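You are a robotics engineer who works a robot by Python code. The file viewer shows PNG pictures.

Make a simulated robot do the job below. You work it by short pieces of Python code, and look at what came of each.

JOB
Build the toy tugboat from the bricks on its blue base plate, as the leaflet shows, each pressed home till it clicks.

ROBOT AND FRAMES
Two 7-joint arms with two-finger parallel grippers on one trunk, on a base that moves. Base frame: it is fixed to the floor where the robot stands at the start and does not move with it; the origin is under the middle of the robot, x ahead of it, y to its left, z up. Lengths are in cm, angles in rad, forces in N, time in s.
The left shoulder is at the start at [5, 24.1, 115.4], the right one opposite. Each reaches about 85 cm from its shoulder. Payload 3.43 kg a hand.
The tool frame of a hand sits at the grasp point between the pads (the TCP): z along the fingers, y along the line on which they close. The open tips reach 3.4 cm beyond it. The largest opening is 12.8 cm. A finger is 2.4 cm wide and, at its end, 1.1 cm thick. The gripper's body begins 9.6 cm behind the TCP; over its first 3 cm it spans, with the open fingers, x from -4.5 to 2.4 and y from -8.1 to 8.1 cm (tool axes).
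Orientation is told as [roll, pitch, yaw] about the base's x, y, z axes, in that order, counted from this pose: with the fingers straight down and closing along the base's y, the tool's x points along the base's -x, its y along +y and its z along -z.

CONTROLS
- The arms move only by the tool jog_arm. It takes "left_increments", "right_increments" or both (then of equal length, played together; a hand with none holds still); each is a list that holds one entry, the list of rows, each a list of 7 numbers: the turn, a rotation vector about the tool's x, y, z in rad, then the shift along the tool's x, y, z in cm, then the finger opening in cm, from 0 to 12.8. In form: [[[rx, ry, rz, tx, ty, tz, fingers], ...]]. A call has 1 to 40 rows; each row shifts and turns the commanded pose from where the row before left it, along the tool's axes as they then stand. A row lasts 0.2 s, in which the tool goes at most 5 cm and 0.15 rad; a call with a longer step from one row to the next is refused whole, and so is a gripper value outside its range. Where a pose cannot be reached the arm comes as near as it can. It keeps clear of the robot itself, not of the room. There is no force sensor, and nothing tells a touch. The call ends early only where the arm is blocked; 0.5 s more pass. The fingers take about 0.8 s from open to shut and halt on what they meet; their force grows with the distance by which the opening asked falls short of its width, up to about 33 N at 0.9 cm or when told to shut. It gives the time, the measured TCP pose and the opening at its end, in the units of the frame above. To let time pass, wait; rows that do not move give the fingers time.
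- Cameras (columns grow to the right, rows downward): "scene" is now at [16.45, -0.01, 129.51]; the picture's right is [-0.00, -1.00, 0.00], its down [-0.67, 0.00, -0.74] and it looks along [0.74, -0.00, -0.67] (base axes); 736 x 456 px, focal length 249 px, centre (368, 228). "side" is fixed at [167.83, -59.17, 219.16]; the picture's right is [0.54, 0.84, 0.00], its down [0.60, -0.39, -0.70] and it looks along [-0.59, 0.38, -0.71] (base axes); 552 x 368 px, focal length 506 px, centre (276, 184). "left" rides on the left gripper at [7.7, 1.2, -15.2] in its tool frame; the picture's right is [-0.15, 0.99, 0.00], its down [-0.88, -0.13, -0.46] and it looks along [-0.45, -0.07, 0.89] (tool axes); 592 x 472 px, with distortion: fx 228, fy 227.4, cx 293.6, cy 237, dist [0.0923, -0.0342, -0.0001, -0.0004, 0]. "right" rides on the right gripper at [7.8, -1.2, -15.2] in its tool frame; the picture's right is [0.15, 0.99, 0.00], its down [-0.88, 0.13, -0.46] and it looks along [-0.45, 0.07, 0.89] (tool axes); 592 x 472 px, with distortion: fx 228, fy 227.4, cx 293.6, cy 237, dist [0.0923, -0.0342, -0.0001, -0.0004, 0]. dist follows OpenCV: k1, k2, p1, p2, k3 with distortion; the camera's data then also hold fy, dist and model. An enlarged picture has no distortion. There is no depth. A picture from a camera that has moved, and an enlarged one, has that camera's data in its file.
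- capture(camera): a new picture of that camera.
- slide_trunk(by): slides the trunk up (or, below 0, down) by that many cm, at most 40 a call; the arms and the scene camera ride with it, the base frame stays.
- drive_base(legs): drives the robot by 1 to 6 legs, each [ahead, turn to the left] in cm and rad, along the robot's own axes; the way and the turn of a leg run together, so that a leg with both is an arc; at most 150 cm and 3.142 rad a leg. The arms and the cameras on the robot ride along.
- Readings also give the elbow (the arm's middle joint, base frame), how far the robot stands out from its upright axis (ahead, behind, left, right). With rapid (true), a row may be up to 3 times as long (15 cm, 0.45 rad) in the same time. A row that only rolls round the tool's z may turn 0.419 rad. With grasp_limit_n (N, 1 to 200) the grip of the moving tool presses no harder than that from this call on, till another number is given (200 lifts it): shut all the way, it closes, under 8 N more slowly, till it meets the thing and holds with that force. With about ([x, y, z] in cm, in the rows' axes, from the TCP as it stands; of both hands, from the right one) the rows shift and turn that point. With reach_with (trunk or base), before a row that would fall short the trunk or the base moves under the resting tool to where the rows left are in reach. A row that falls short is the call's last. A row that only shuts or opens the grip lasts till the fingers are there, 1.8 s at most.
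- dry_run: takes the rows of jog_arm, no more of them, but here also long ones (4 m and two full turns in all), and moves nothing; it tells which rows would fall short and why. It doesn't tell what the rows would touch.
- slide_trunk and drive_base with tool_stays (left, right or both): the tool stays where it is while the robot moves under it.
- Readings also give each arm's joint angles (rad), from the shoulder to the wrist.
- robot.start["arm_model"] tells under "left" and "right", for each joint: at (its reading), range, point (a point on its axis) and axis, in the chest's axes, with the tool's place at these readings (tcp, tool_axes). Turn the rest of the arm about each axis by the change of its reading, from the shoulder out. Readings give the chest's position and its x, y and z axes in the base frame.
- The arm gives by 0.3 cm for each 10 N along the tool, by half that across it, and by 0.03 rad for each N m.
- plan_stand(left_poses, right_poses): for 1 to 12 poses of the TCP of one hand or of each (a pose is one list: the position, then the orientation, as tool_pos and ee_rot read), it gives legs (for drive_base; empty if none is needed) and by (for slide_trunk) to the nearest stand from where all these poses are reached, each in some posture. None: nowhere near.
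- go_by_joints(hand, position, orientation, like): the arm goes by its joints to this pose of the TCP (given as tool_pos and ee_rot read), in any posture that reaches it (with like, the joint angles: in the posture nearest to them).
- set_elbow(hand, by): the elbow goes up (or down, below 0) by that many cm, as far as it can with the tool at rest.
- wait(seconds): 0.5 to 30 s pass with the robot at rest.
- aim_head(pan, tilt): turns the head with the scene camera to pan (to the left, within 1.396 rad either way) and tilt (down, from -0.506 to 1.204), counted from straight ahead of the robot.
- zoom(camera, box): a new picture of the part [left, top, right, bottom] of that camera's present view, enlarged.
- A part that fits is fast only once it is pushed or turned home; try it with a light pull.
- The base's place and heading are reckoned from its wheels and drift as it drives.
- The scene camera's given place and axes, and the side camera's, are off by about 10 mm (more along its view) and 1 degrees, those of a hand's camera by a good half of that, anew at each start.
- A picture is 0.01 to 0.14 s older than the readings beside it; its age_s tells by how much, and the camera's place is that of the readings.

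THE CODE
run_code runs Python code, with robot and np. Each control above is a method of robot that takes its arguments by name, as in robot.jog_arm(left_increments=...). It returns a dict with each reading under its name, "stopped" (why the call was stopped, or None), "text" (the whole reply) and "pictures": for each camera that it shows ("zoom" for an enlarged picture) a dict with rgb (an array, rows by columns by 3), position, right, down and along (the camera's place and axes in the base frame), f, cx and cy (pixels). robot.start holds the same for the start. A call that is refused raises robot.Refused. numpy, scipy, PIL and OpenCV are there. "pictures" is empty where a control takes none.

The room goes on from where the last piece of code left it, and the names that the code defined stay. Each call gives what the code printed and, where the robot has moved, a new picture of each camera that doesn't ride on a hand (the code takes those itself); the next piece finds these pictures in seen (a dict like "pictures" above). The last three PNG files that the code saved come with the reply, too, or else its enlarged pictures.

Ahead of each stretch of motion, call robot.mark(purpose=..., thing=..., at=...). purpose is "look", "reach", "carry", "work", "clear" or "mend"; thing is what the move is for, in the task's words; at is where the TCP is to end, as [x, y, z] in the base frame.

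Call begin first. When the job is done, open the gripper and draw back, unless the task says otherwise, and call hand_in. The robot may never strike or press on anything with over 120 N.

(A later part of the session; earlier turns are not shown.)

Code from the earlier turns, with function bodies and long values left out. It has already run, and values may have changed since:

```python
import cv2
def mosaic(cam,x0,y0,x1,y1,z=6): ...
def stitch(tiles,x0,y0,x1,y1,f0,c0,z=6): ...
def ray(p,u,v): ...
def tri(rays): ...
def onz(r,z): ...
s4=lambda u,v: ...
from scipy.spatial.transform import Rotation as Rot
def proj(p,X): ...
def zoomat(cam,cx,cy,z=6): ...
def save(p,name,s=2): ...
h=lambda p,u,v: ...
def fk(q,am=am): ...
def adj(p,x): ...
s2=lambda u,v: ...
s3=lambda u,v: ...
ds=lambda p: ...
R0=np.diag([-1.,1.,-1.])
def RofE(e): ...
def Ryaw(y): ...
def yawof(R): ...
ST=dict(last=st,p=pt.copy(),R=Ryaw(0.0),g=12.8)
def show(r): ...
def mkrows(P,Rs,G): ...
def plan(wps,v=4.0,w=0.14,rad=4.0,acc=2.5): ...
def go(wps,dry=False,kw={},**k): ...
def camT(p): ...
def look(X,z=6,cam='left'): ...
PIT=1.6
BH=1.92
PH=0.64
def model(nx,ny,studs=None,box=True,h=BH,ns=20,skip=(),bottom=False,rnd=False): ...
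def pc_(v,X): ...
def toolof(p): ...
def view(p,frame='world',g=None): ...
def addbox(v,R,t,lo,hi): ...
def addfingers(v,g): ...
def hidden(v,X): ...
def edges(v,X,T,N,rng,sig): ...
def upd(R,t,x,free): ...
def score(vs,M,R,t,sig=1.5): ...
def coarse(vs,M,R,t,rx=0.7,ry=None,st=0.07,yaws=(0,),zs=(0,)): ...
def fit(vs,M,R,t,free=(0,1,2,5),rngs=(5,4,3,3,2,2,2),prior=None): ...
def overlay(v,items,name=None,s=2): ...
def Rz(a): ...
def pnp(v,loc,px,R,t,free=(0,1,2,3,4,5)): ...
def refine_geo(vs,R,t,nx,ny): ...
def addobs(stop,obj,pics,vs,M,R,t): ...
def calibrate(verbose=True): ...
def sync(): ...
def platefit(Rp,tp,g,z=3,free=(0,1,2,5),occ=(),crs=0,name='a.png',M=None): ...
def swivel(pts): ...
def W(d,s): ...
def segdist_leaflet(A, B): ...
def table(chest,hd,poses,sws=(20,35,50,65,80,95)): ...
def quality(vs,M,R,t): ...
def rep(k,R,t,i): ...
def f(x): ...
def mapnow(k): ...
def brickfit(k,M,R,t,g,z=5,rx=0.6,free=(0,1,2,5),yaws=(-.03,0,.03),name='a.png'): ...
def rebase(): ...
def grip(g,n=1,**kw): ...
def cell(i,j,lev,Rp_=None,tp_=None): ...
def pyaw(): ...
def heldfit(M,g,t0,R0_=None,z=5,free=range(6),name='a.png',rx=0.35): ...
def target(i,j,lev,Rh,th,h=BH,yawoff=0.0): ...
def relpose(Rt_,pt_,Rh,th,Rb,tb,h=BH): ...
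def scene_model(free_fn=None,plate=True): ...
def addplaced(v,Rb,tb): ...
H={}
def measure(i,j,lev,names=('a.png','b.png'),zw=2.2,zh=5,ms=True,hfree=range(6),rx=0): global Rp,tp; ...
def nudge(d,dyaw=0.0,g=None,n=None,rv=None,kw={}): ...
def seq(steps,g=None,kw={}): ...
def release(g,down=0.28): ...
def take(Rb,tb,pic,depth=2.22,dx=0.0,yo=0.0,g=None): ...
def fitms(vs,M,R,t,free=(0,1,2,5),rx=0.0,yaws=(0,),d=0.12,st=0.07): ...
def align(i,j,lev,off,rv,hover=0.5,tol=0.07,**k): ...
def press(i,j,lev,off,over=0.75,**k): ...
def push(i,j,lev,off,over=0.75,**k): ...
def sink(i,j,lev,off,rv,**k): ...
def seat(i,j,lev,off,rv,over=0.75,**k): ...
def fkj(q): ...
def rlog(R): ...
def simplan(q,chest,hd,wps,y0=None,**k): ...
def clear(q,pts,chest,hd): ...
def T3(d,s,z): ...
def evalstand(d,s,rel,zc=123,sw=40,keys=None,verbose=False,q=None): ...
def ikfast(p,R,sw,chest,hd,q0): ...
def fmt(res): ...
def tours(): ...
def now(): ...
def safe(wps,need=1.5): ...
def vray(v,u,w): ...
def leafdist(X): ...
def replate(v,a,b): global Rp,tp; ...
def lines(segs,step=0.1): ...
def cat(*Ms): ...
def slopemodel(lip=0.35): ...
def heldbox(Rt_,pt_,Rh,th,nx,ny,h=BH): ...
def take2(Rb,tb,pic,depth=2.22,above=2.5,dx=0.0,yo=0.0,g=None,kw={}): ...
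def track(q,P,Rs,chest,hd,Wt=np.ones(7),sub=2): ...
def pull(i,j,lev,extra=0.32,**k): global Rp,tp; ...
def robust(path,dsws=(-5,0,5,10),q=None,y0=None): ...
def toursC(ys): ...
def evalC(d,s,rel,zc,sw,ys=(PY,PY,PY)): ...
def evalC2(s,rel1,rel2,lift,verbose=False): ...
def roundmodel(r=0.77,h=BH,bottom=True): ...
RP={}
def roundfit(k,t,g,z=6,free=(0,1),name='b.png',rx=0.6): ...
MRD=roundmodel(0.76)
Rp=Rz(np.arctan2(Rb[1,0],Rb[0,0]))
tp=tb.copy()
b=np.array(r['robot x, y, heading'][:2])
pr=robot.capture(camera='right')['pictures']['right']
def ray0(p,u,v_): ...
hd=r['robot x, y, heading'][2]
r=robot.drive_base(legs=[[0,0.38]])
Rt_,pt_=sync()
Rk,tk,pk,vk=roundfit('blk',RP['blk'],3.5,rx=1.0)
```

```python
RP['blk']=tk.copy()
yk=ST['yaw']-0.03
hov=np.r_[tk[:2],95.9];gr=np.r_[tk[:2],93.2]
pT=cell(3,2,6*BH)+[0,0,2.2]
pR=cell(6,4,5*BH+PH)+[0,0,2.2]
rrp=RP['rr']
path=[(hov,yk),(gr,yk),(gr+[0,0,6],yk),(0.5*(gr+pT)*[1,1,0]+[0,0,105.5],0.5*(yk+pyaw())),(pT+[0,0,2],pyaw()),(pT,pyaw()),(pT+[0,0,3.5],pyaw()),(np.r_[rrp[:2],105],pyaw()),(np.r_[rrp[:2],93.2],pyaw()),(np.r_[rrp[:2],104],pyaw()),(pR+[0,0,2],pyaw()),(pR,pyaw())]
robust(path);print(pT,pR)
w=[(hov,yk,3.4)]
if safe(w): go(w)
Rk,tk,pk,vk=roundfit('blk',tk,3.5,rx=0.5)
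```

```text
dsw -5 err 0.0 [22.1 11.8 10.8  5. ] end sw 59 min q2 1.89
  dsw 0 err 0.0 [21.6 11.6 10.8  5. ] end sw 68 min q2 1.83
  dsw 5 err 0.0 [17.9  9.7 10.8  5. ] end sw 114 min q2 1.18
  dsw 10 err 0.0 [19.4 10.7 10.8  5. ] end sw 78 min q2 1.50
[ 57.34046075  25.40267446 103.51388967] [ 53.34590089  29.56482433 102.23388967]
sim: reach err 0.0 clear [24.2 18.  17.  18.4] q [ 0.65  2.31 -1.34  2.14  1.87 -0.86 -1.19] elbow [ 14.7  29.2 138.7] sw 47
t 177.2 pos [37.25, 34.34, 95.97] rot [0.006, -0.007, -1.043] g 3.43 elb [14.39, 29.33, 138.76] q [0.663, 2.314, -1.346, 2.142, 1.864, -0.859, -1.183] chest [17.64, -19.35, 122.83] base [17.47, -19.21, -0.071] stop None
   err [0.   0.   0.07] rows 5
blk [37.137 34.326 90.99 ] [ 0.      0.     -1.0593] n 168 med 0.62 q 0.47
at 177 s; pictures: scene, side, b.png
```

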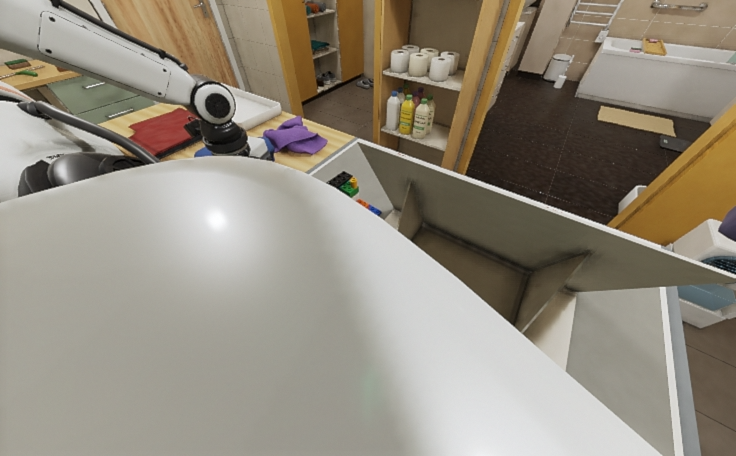

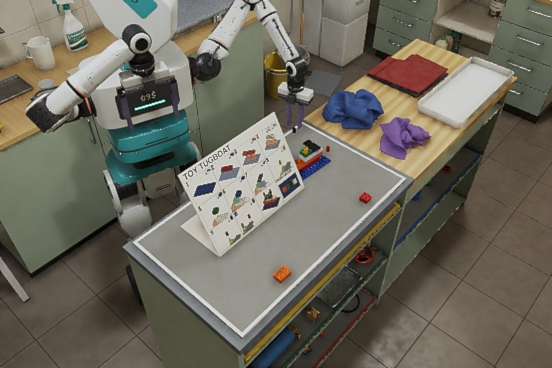

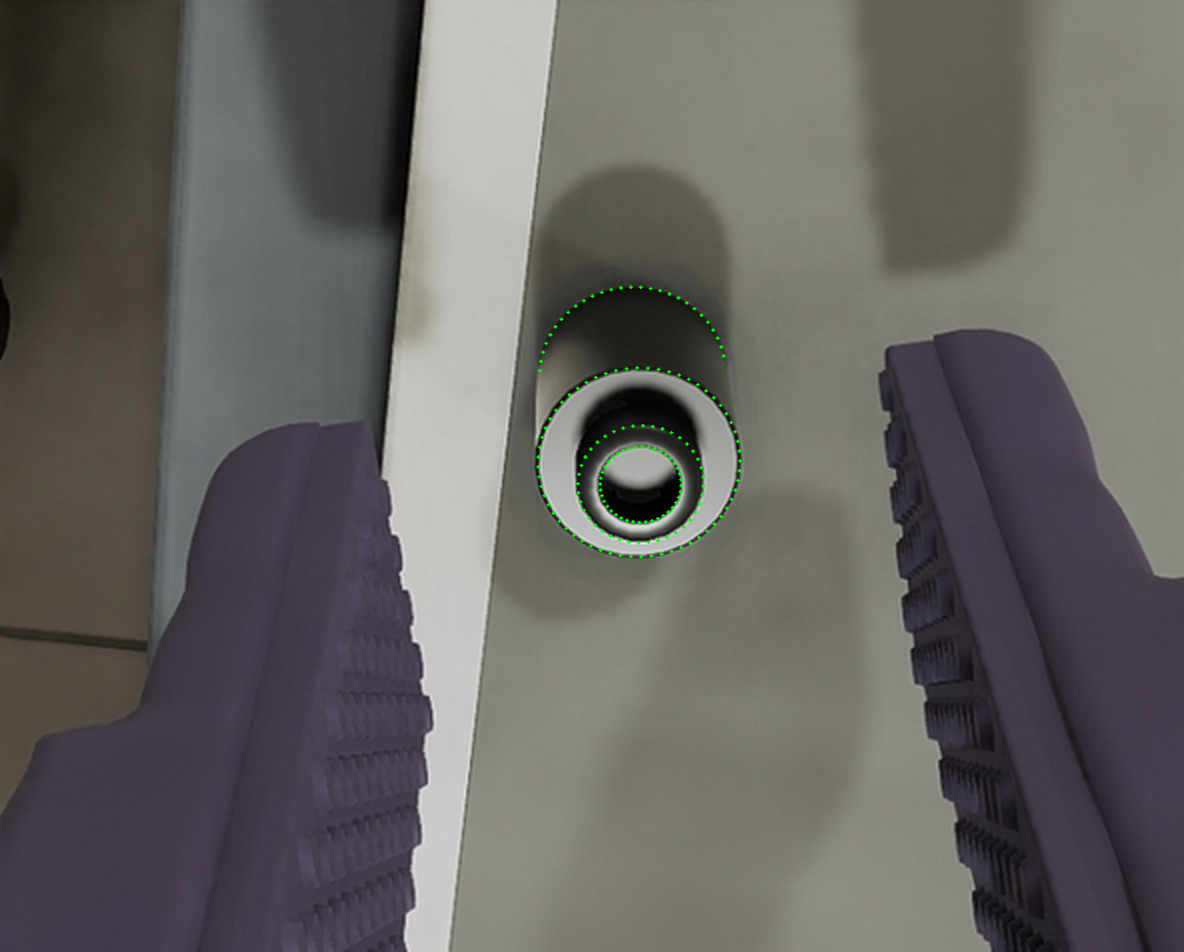

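```python
r=take(Rk,tk,pk,depth=2.18)
Rt_,pt_=toolof(robot.capture(camera='left')['pictures']['left']);dep=pt_[2]-90.99;print(dep)
Rh,th,ph,vh=heldfit(MRD,1.55,[0,0,dep],z=6,free=(0,1))
Rh2,th2,_,_=heldfit(MRD,1.55,th,z=6,free=(0,1,2),name='b.png',rx=0)
save(ph,'c.png')
```

```text
t 179.1 pos [37.26, 34.31, 93.29] rot [0.003, -0.005, -1.06] g 1.43 elb [15.68, 30.38, 137.37] q [0.644, 2.255, -1.395, 2.126, 1.805, -0.798, -1.161] chest [17.65, -19.34, 122.83] base [17.47, -19.21, -0.071] stop None
2.2848151246648456
held [ 0.02  -0.018  2.285] rot [0. 0. 0.] 163 0.7 0.39
held [-0.103 -0.021  2.545] rot [0. 0. 0.] 161 0.31 0.58
at 179 s; pictures: scene, side, a.png, b.png, c.png
```

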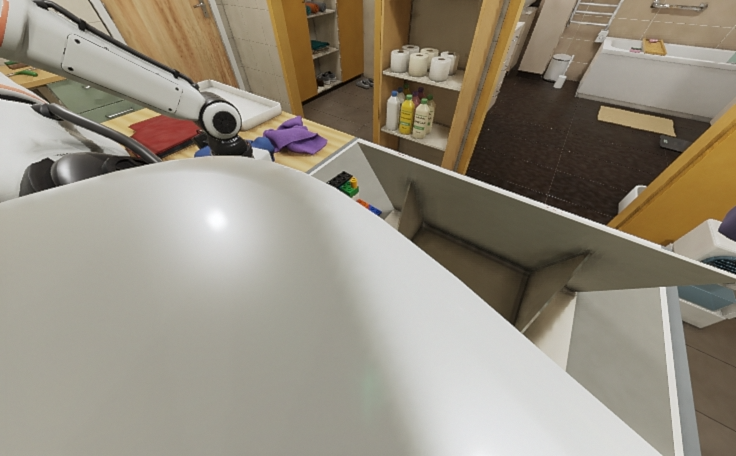

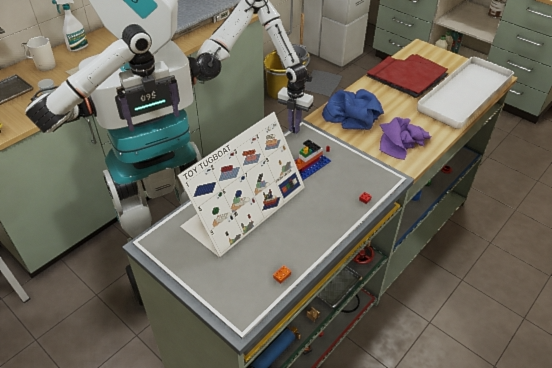

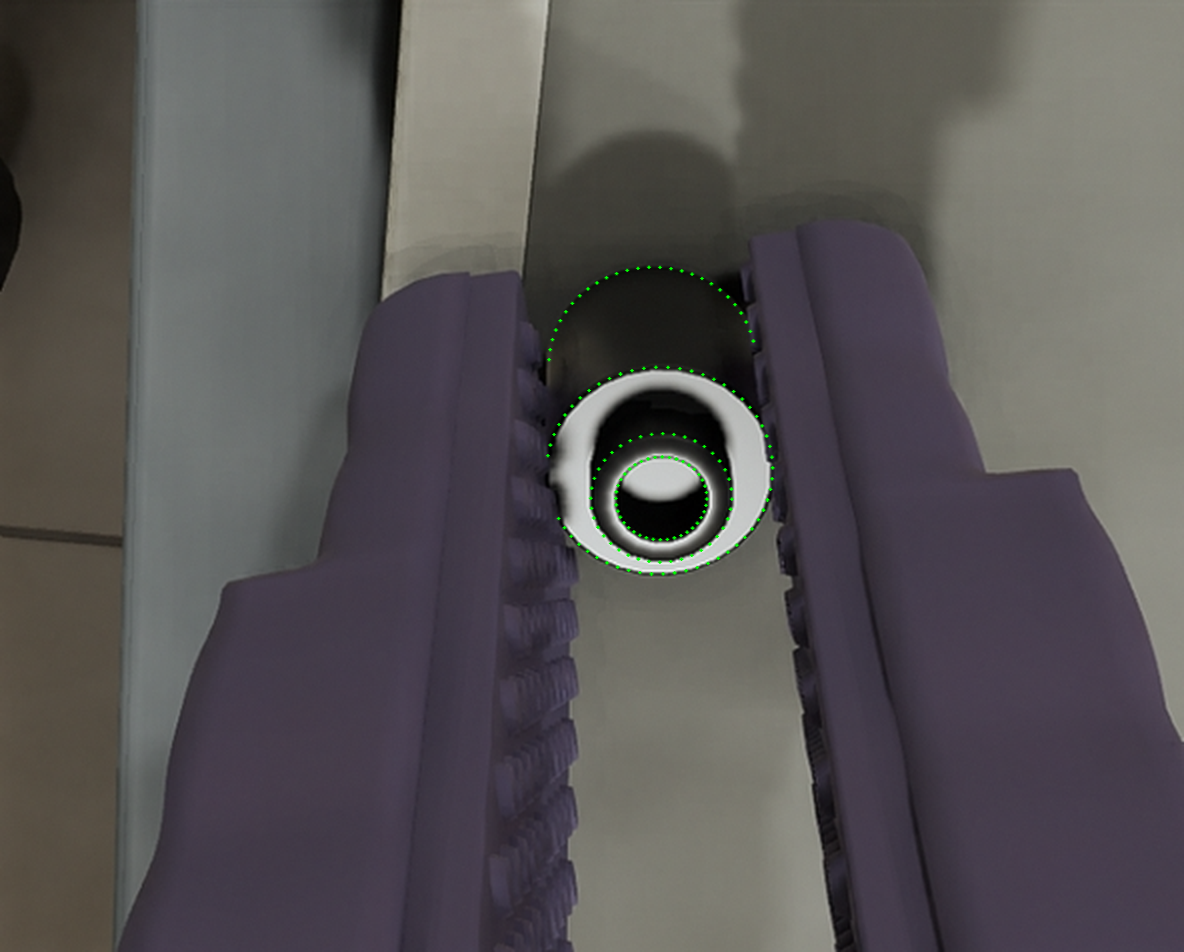

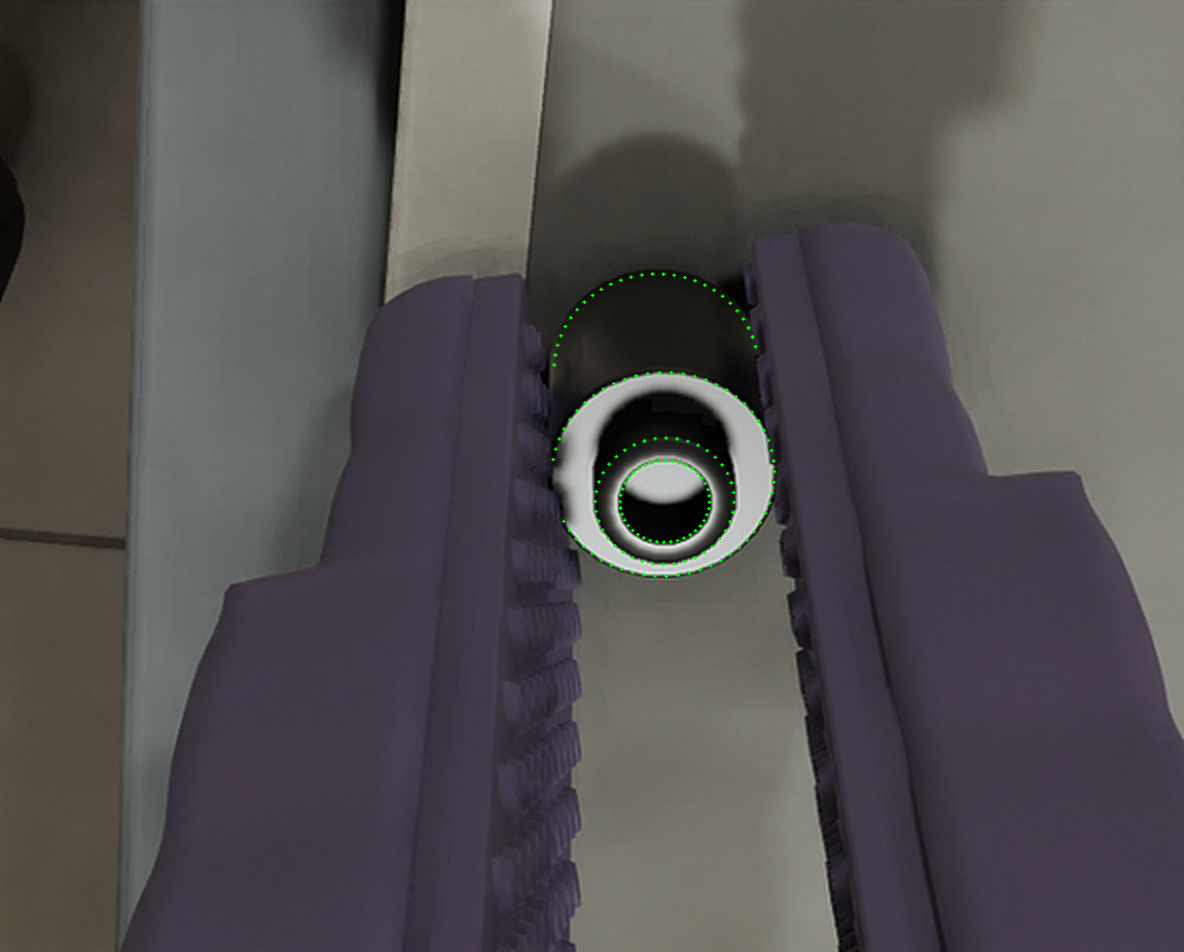

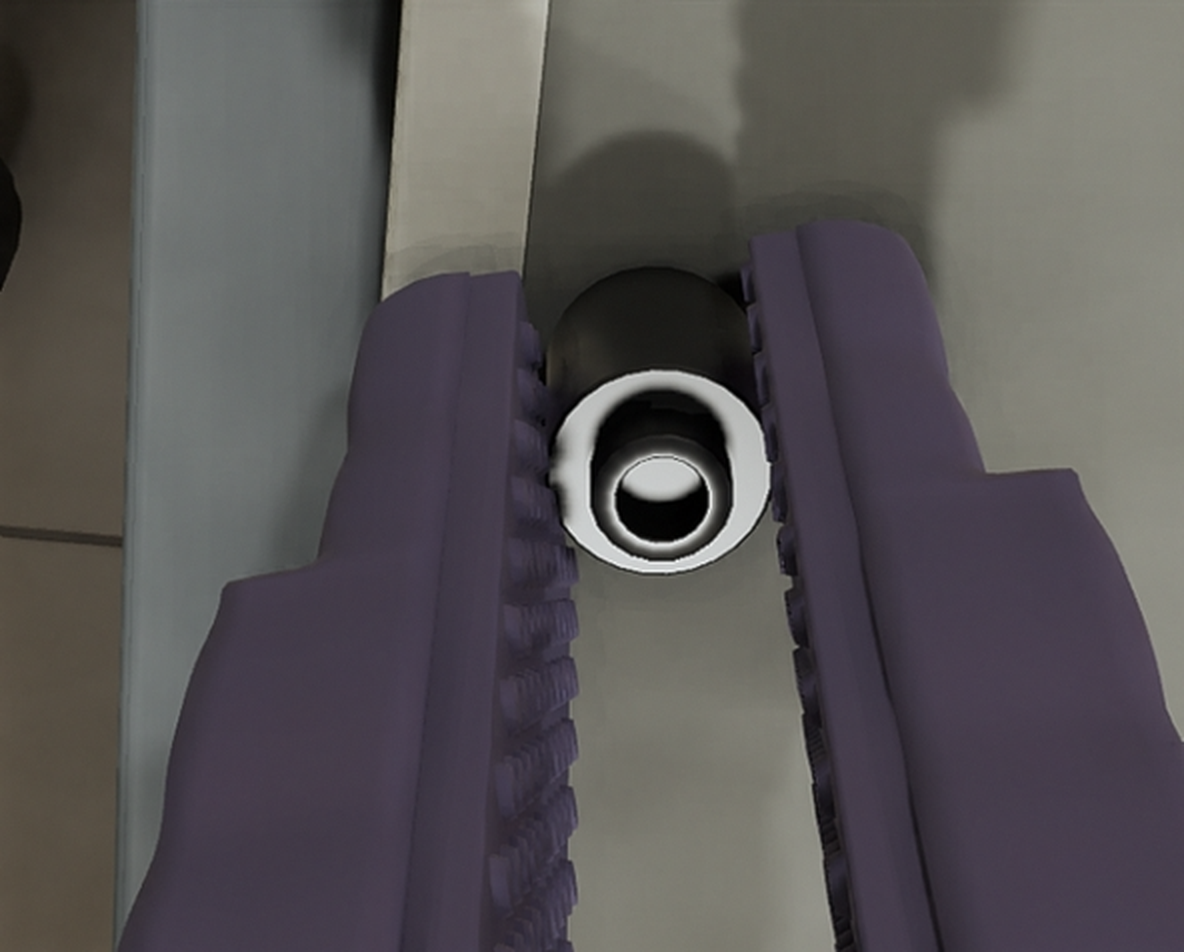

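```python
Rh,th,ph,vh=heldfit(MRD,1.55,[0.03,-0.02,dep-0.04],z=6,free=(0,1),name=None,rx=0.1)
H.clear();H.update(name='black round brick',M=MRD,R=Rh,t=th,nx=1,ny=1,h=BH,yo=0)
KW=dict(zh=5.0,hfree=(0,1));BIAS=np.zeros(3)
tp=tp+[0.0,-0.15,0]
pT,RT=target(3,2,5*BH+1.0,R0,th);print(pT,yawof(RT))
robot.mark(purpose='carry',thing='black round brick',at=list(map(float,pT-[0,0,1.0])))
p0=ST['p'].copy();y0=ST['yaw'];yT=pyaw()
w=[(p0+[0,0,4],y0,0),(np.r_[p0[:2]*0.55+pT[:2]*0.45,105.6],0.55*y0+0.45*yT,0),(pT+[0,0,1.2],yT,0),(pT,yT,0)]
if safe(w): go(w)
p=look(tp+[0,0,6],2.4);v=view(p);addfingers(v,1.55);Rt_,pt_=toolof(p);addbox(v,*heldbox(Rt_,pt_,Rh,th,1,1));addplaced(v,Rp,tp)
Rb,tb,ip=fitms([v],scene_model(),Rp,tp,rx=0.8,yaws=(-.015,0,.015),free=range(6));print(tb.round(3),Rot.from_matrix(Rb).as_euler('xyz').round(3),ip['n'],ip['q'])
Rp=Rz(np.arctan2(Rb[1,0],Rb[0,0]));tp=tb
off,rv=measure(3,2,5*BH,**KW)
```

```text
held [ 0.037 -0.014  2.245] rot [0. 0. 0.] 162 0.74 0.4
[ 57.36128116  25.2183468  104.5587048 ] -1.3939441527299767
sim: reach err 0.0 clear [21.5 11.7 10.8  4.8] q [-0.04  1.88 -0.03  1.87  1.85 -1.42 -1.04] elbow [ 28.8  33.7 132.1] sw 74
t 181.6 pos [57.29, 25.28, 104.65] rot [0.007, -0.004, -1.391] g 1.43 elb [28.46, 33.24, 132.86] q [-0.021, 1.899, -0.058, 1.874, 1.862, -1.395, -1.051] chest [17.55, -19.24, 122.9] base [17.47, -19.21, -0.071] stop None
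   err [-0.07  0.06  0.09] rows 10
[56.297 27.606 89.763] [-0.004 -0.003  1.744] 1568 0.68
held [ 0.039 -0.014  2.245] [0. 0. 0.] 163 0.46 | plate [56.29 27.6  89.77] [-0.003 -0.003  1.744] 1914 0.67
OFFSET [ 0.081 -0.027  1.112] rot [-0.0028  0.0037  0.0024]
at 182 s; pictures: scene, side, a.png, b.png
```

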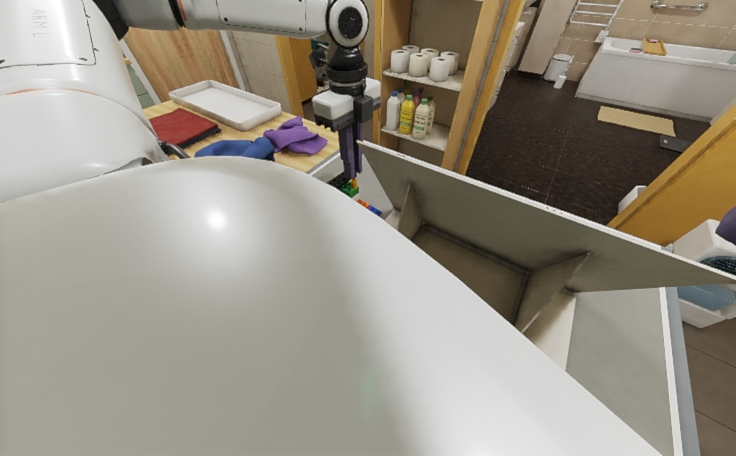

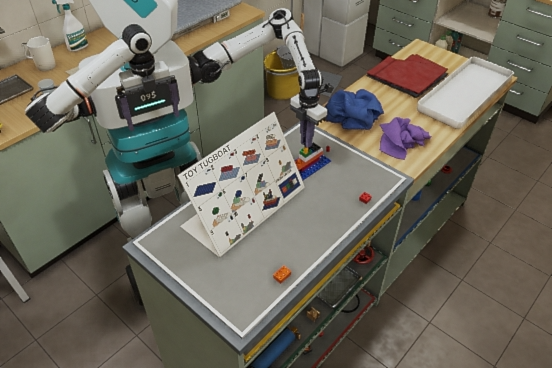

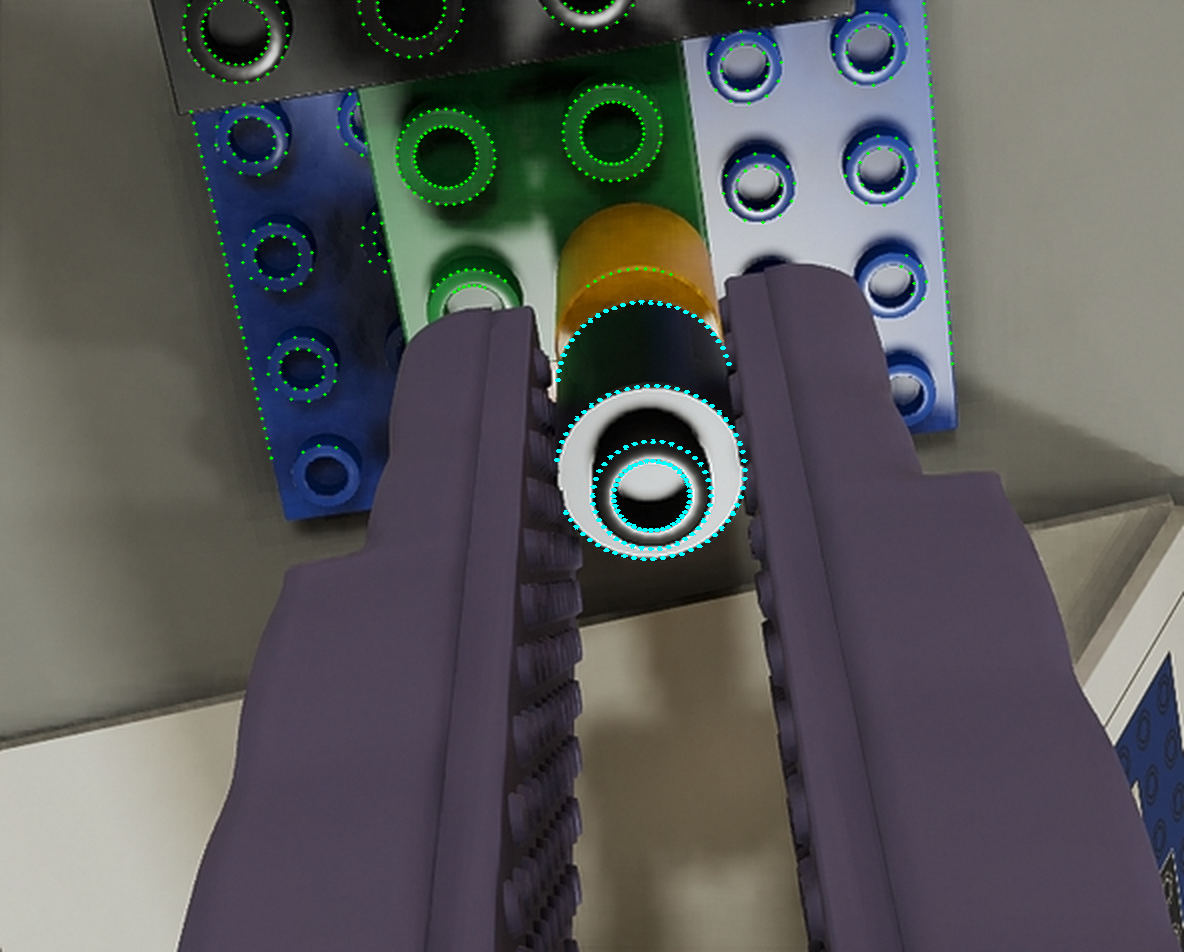

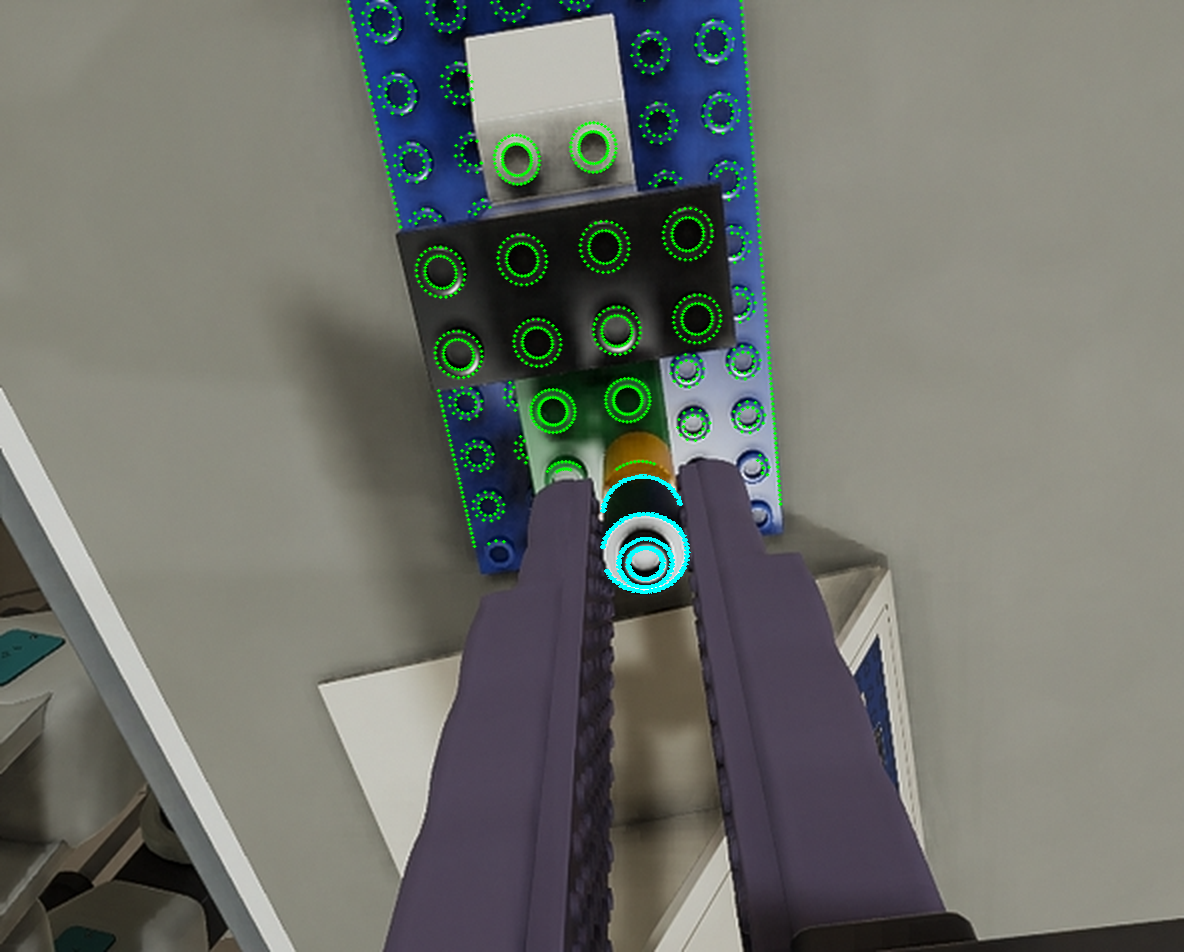

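```python
off,rv=seat(3,2,5*BH,off,rv,over=0.5,**KW)
save(look(cell(3,2,5*BH),6,'side'),'b.png')
```

```text
t 182.3 pos [57.21, 25.21, 104.1] rot [0.005, -0.002, -1.394] g 1.43 elb [28.61, 33.68, 132.46] q [-0.026, 1.892, -0.065, 1.881, 1.852, -1.384, -1.044] chest [17.56, -19.25, 122.9] base [17.47, -19.21, -0.071] stop None
   err [-0.14  0.08  0.15]
held [ 0.042 -0.014  2.245] [0. 0. 0.] 163 0.47 | plate [56.18 27.59 89.82] [-0.002 -0.001  1.745] 1889 0.66
OFFSET [0.002 0.05  0.533] rot [-0.0014  0.0032  0.0027]
t 183.0 pos [57.14, 25.28, 103.98] rot [0.007, -0.001, -1.391] g 1.43 elb [28.87, 33.6, 132.87] q [-0.033, 1.892, -0.061, 1.883, 1.848, -1.381, -1.042] chest [17.55, -19.24, 122.91] base [17.47, -19.21, -0.071] stop None
   err [-0.26  0.14  0.24]
held [ 0.042 -0.015  2.245] [0. 0. 0.] 161 0.47 | plate [56.29 27.48 89.69] [-0.002 -0.003  1.745] 1841 0.68
OFFSET [-0.043  0.014  0.413] rot [-0.0023  0.0031  0.0029]
t 183.8 pos [57.3, 25.31, 103.92] rot [0.005, -0.002, -1.393] g 1.43 elb [28.84, 33.4, 132.54] q [-0.037, 1.89, -0.059, 1.88, 1.848, -1.381, -1.042] chest [17.56, -19.25, 122.91] base [17.47, -19.21, -0.071] stop None
   err [-0.1   0.12  0.22]
held [ 0.042 -0.013  2.245] [0. 0. 0.] 161 0.46 | plate [56.14 27.6  89.75] [-0.003 -0.003  1.746] 1856 0.66
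OFFSET [0.004 0.002 0.357] rot [-0.0021  0.0035  0.0017]
t 184.9 pos [57.38, 25.26, 103.54] rot [0.008, 0.0, -1.392] g 1.43 elb [28.81, 33.64, 132.33] q [-0.045, 1.885, -0.058, 1.881, 1.84, -1.372, -1.04] chest [17.5, -19.29, 122.91] base [17.47, -19.21, -0.071] stop None
   err [-0.02  0.07  0.48]
held [ 0.042 -0.013  2.245] [0. 0. 0.] 164 0.47 | plate [56.27 27.47 89.74] [-0.002 -0.003  1.746] 1822 0.67
OFFSET [-0.004 -0.002  0.019] rot [-0.0044  0.0026  0.0011]
at 185 s; pictures: scene, side, a.png, b.png
```

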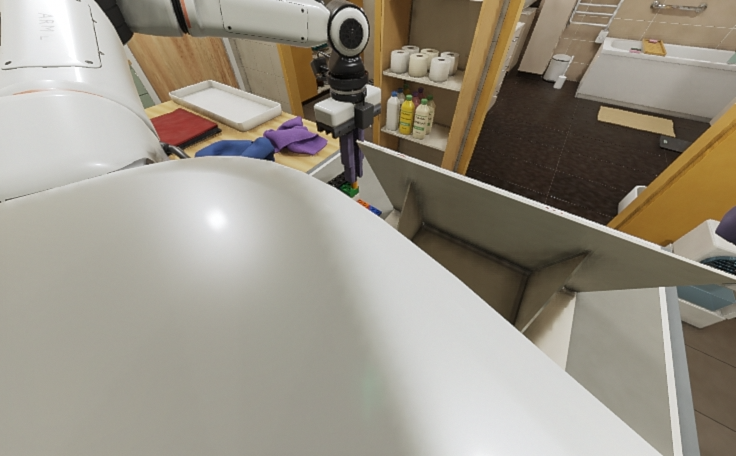

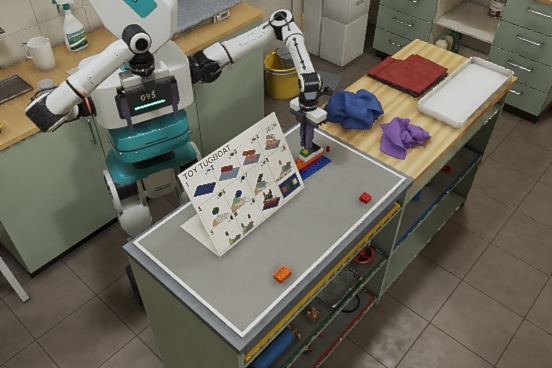

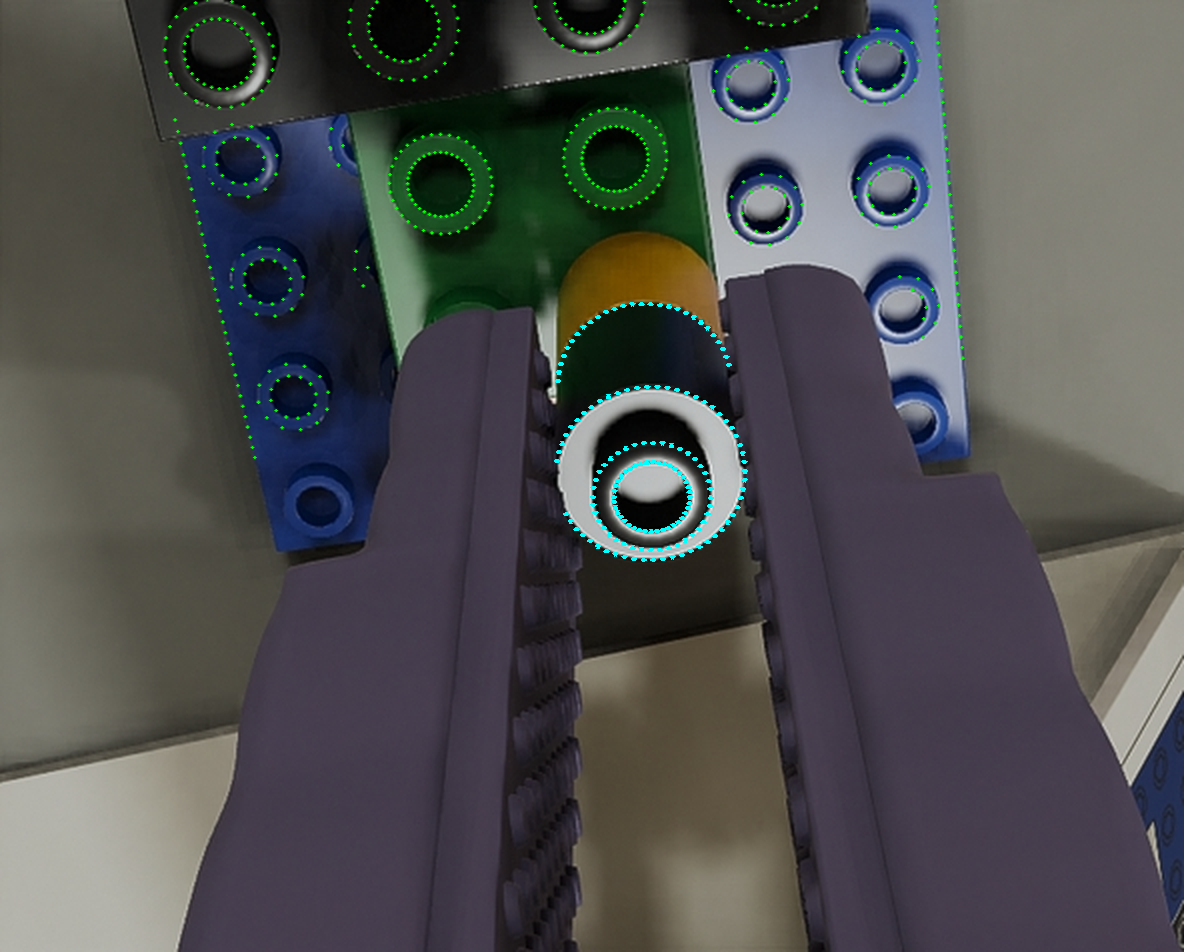

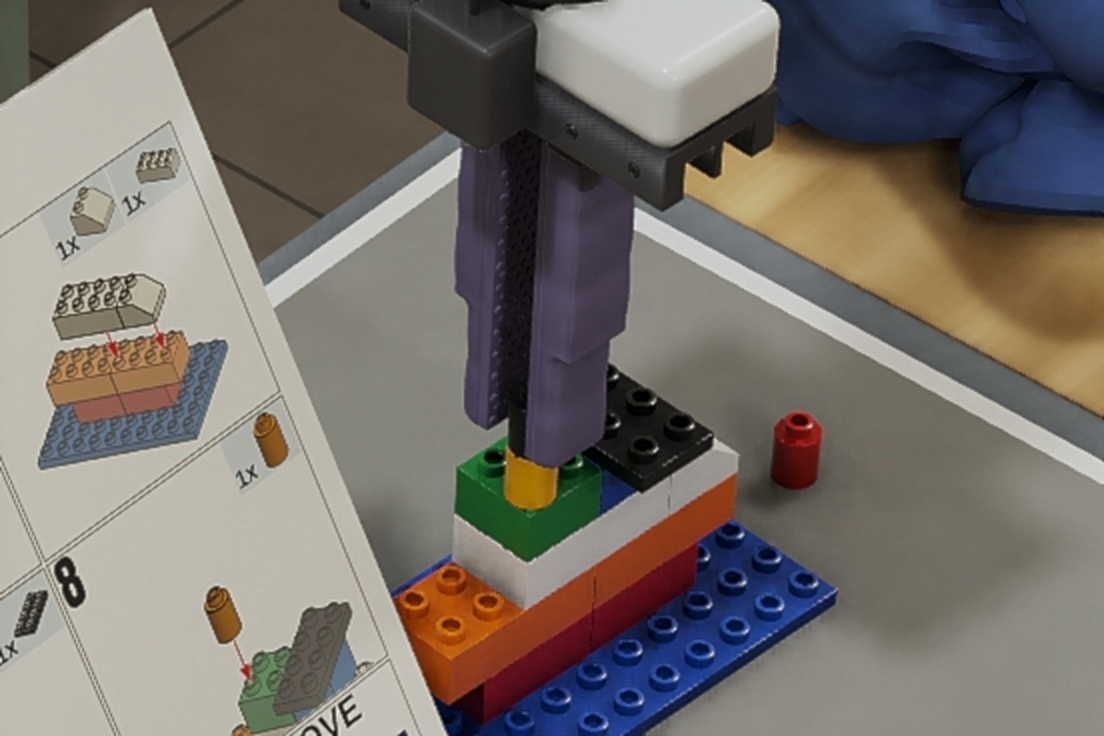

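```python
seq([[0,0,-0.13],[0,0,-0.12]])
off,rv=measure(3,2,5*BH,names=('a.png',None),**KW)
p=look(cell(3,2,5*BH),9);save(p,'b.png')
```

```text
t 185.3 pos [57.39, 25.25, 103.54] rot [0.008, 0.0, -1.392] g 1.43 elb [28.81, 33.64, 132.33] q [-0.049, 1.885, -0.056, 1.88, 1.84, -1.372, -1.04] chest [17.47, -19.35, 122.76] base [17.47, -19.21, -0.071] stop None
   err [-0.01  0.06  0.73]
held [ 0.041 -0.015  2.245] [0. 0. 0.] 161 0.47 | plate [56.27 27.47 89.75] [-0.002 -0.003  1.746] 1858 0.67
OFFSET [-0.004 -0.002  0.015] rot [-0.0044  0.0022  0.0017]
at 185 s; pictures: scene, side, a.png, b.png
```

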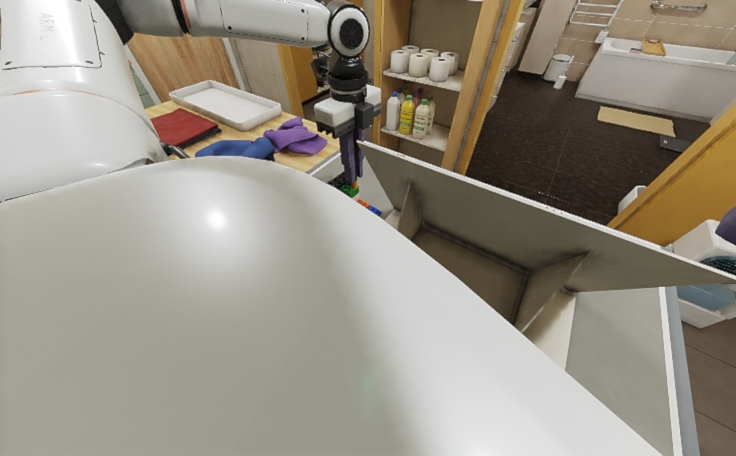

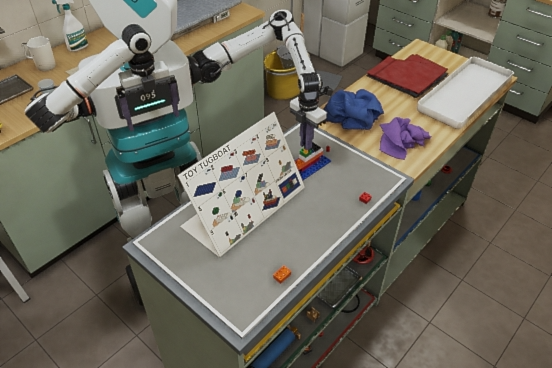

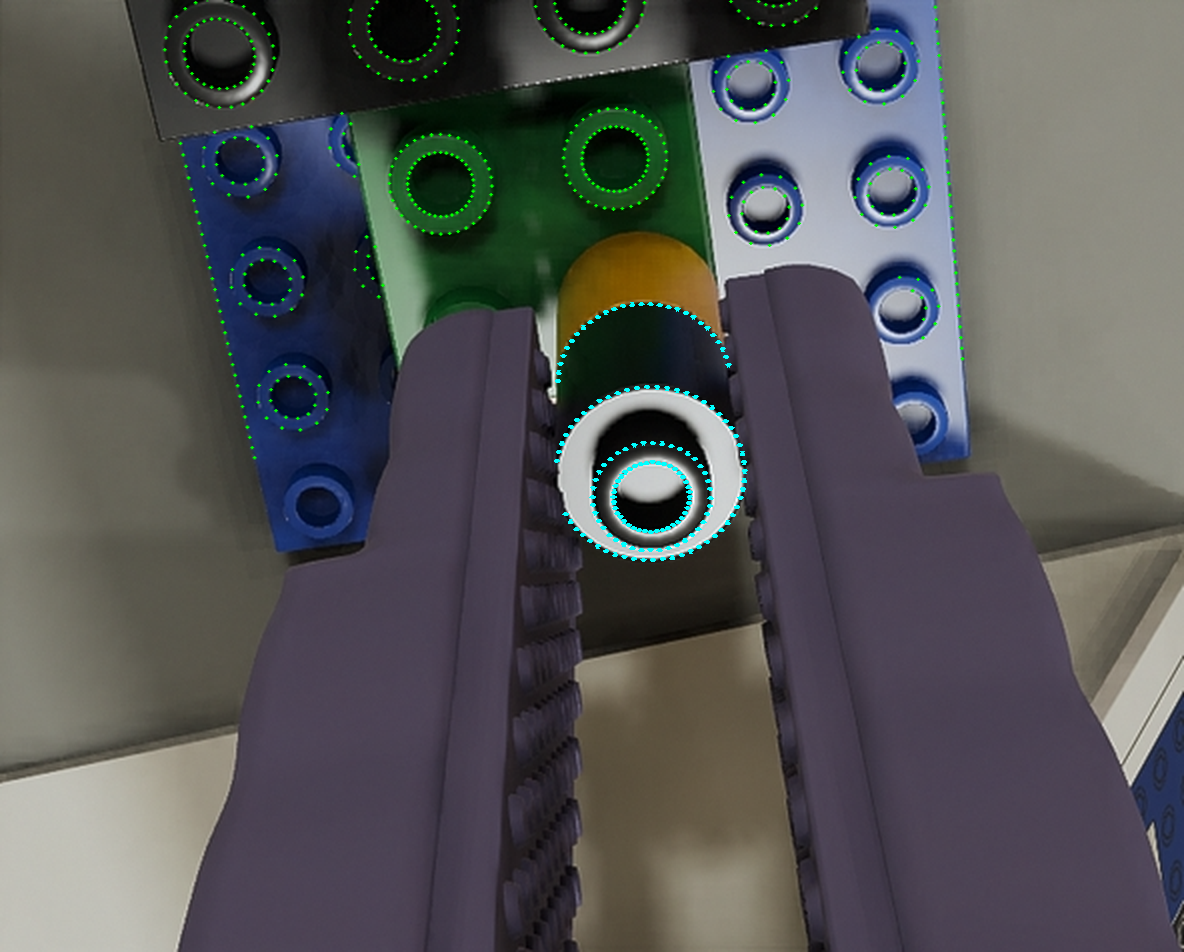

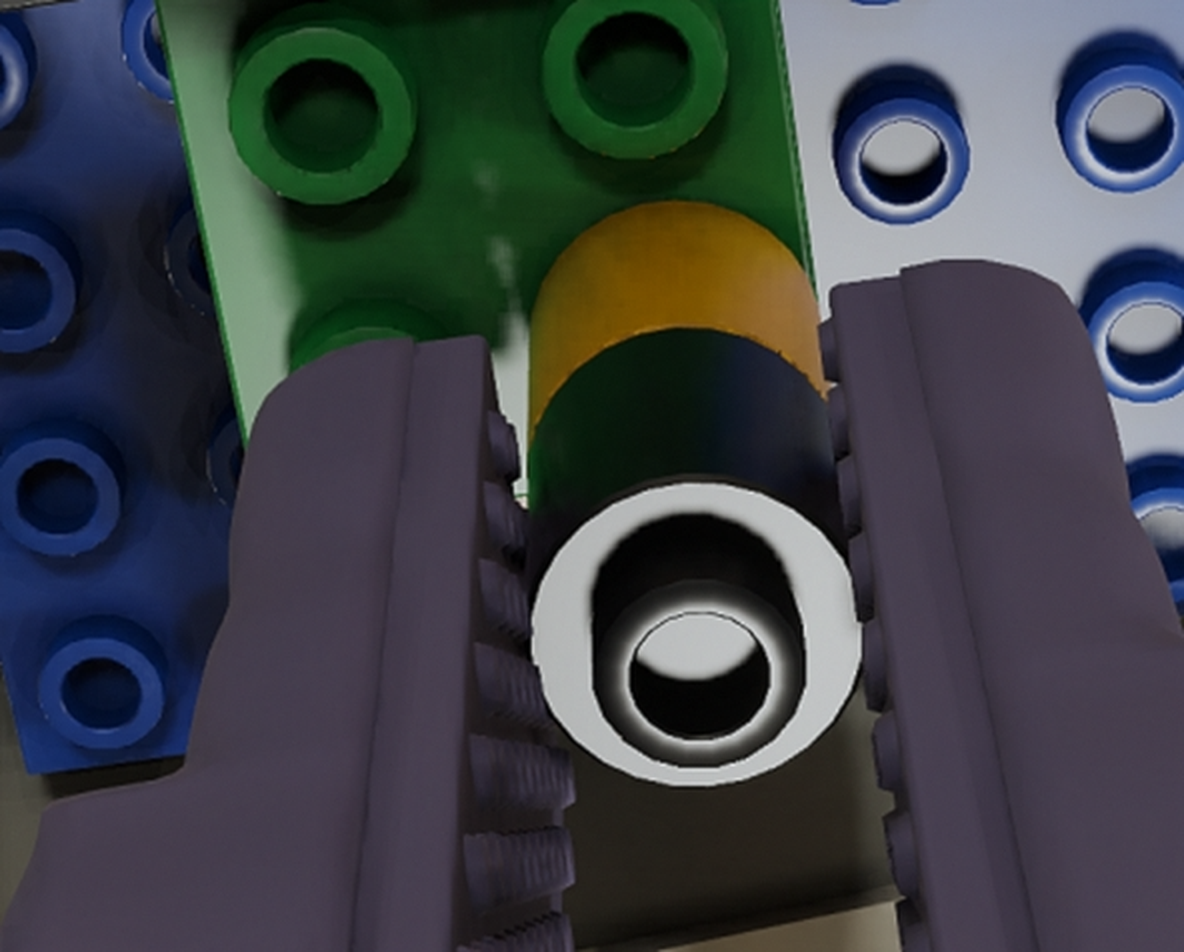

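```python
tp_seat=tp.copy();Rp_seat=Rp.copy()
ok=pull(3,2,5*BH,extra=0.14,**KW)
```

```text
t 186.2 pos [57.34, 25.27, 104.01] rot [0.005, -0.002, -1.392] g 1.43 elb [29.04, 33.63, 132.57] q [-0.035, 1.887, -0.059, 1.881, 1.847, -1.382, -1.042] chest [17.58, -19.42, 122.98] base [17.47, -19.21, -0.071] stop None
   err [-0.06  0.08  0.28]
held [ 0.04  -0.009  2.245] [ 0.     0.    -0.015] 164 0.48 | plate [56.25 27.41 90.03] [-0.005  0.006  1.743] 1827 0.55
OFFSET [-0.007  0.001  0.073] rot [-0.0001 -0.0044 -0.0097]
tool rose 0.47 plate rose 0.29 HOLDS
at 186 s; pictures: scene, side, a.png
```

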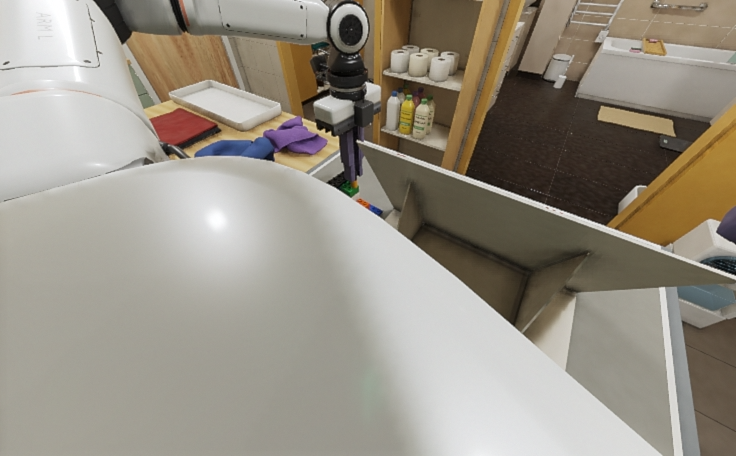

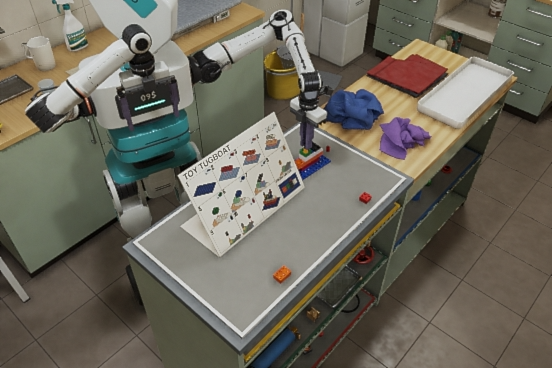

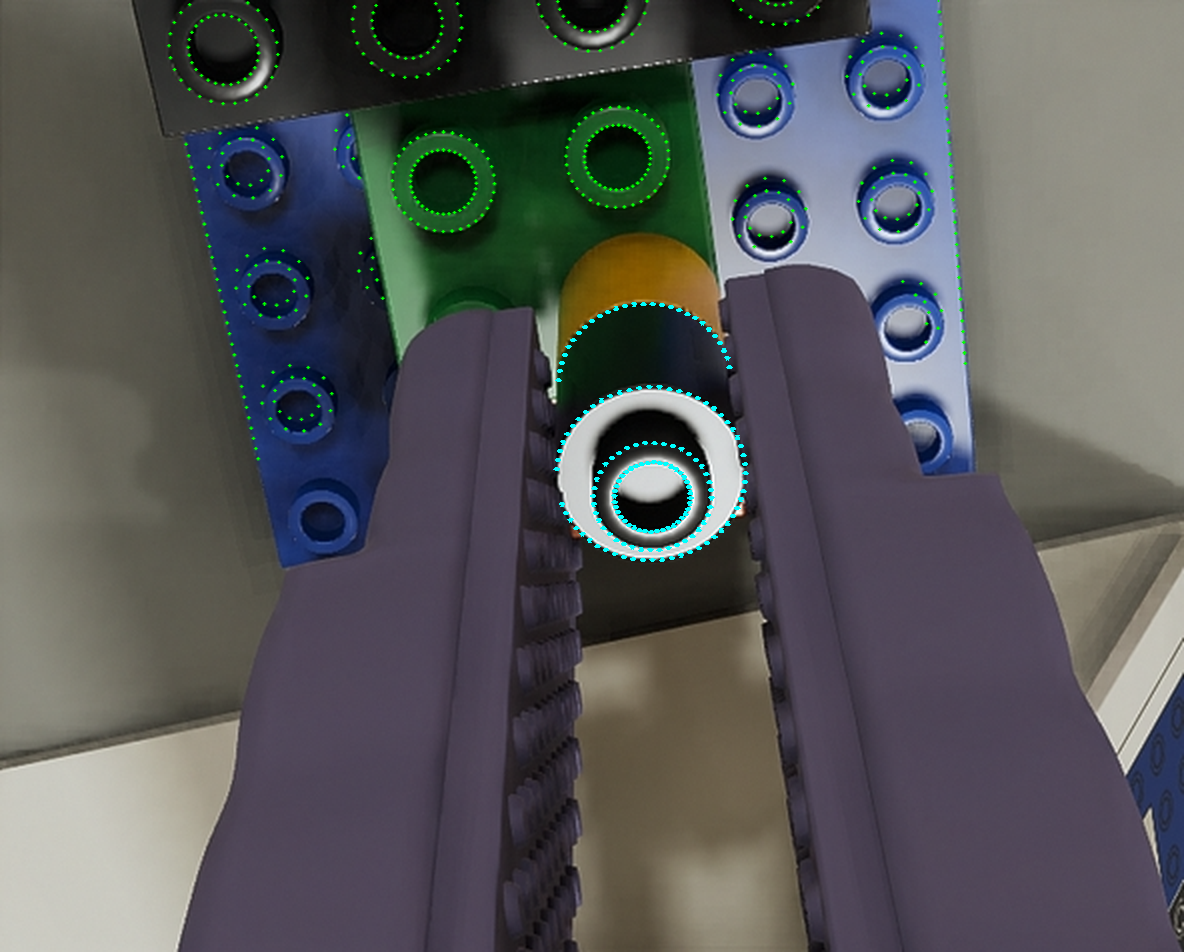

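```python
vs=H['vs'];SM=scene_model();best=None
piv=H['tb']+H['Rb']@[(3-4.5)*PIT,(2-2.5)*PIT,4*BH]
for a in (0.01,0.02,0.03,0.04):
    Rr_=H['Rb']@Rot.from_rotvec([0,a,0]).as_matrix();t_=piv-Rr_@[(3-4.5)*PIT,(2-2.5)*PIT,4*BH]
    R_,t_,ip=fitms(vs,SM,Rr_,t_,rx=0,free=range(6));print(a,t_.round(2),Rot.from_matrix(R_).as_euler('xyz').round(3),ip['q'])
    if best is None or ip['q']>best[0]: best=(ip['q'],R_,t_)
_,R_,t_=best;Rt_,pt_=toolof(H['views'][0])
print('offset',(R_.T@(pt_+Rt_@(H['t']+H['R']@[0,0,-BH])-t_)-[(3-4.5)*PIT,(2-2.5)*PIT,5*BH]).round(3))
overlay(vs[0],[(SM,R_,t_)],'a.png')
save(look(cell(3,2,5*BH),9),'b.png');save(look(cell(4,2,2*BH),7,'side'),'c.png')
```

```text
0.01 [56.28 27.26 90.03] [-0.006  0.025  1.744] 0.68
0.02 [56.28 27.26 90.03] [-0.006  0.025  1.744] 0.68
0.03 [56.28 27.26 90.03] [-0.006  0.025  1.744] 0.68
0.04 [56.3  27.13 90.01] [-0.005  0.04   1.746] 0.51
offset [-0.031 -0.002  0.034]
at 186 s; pictures: a.png, b.png, c.png
```

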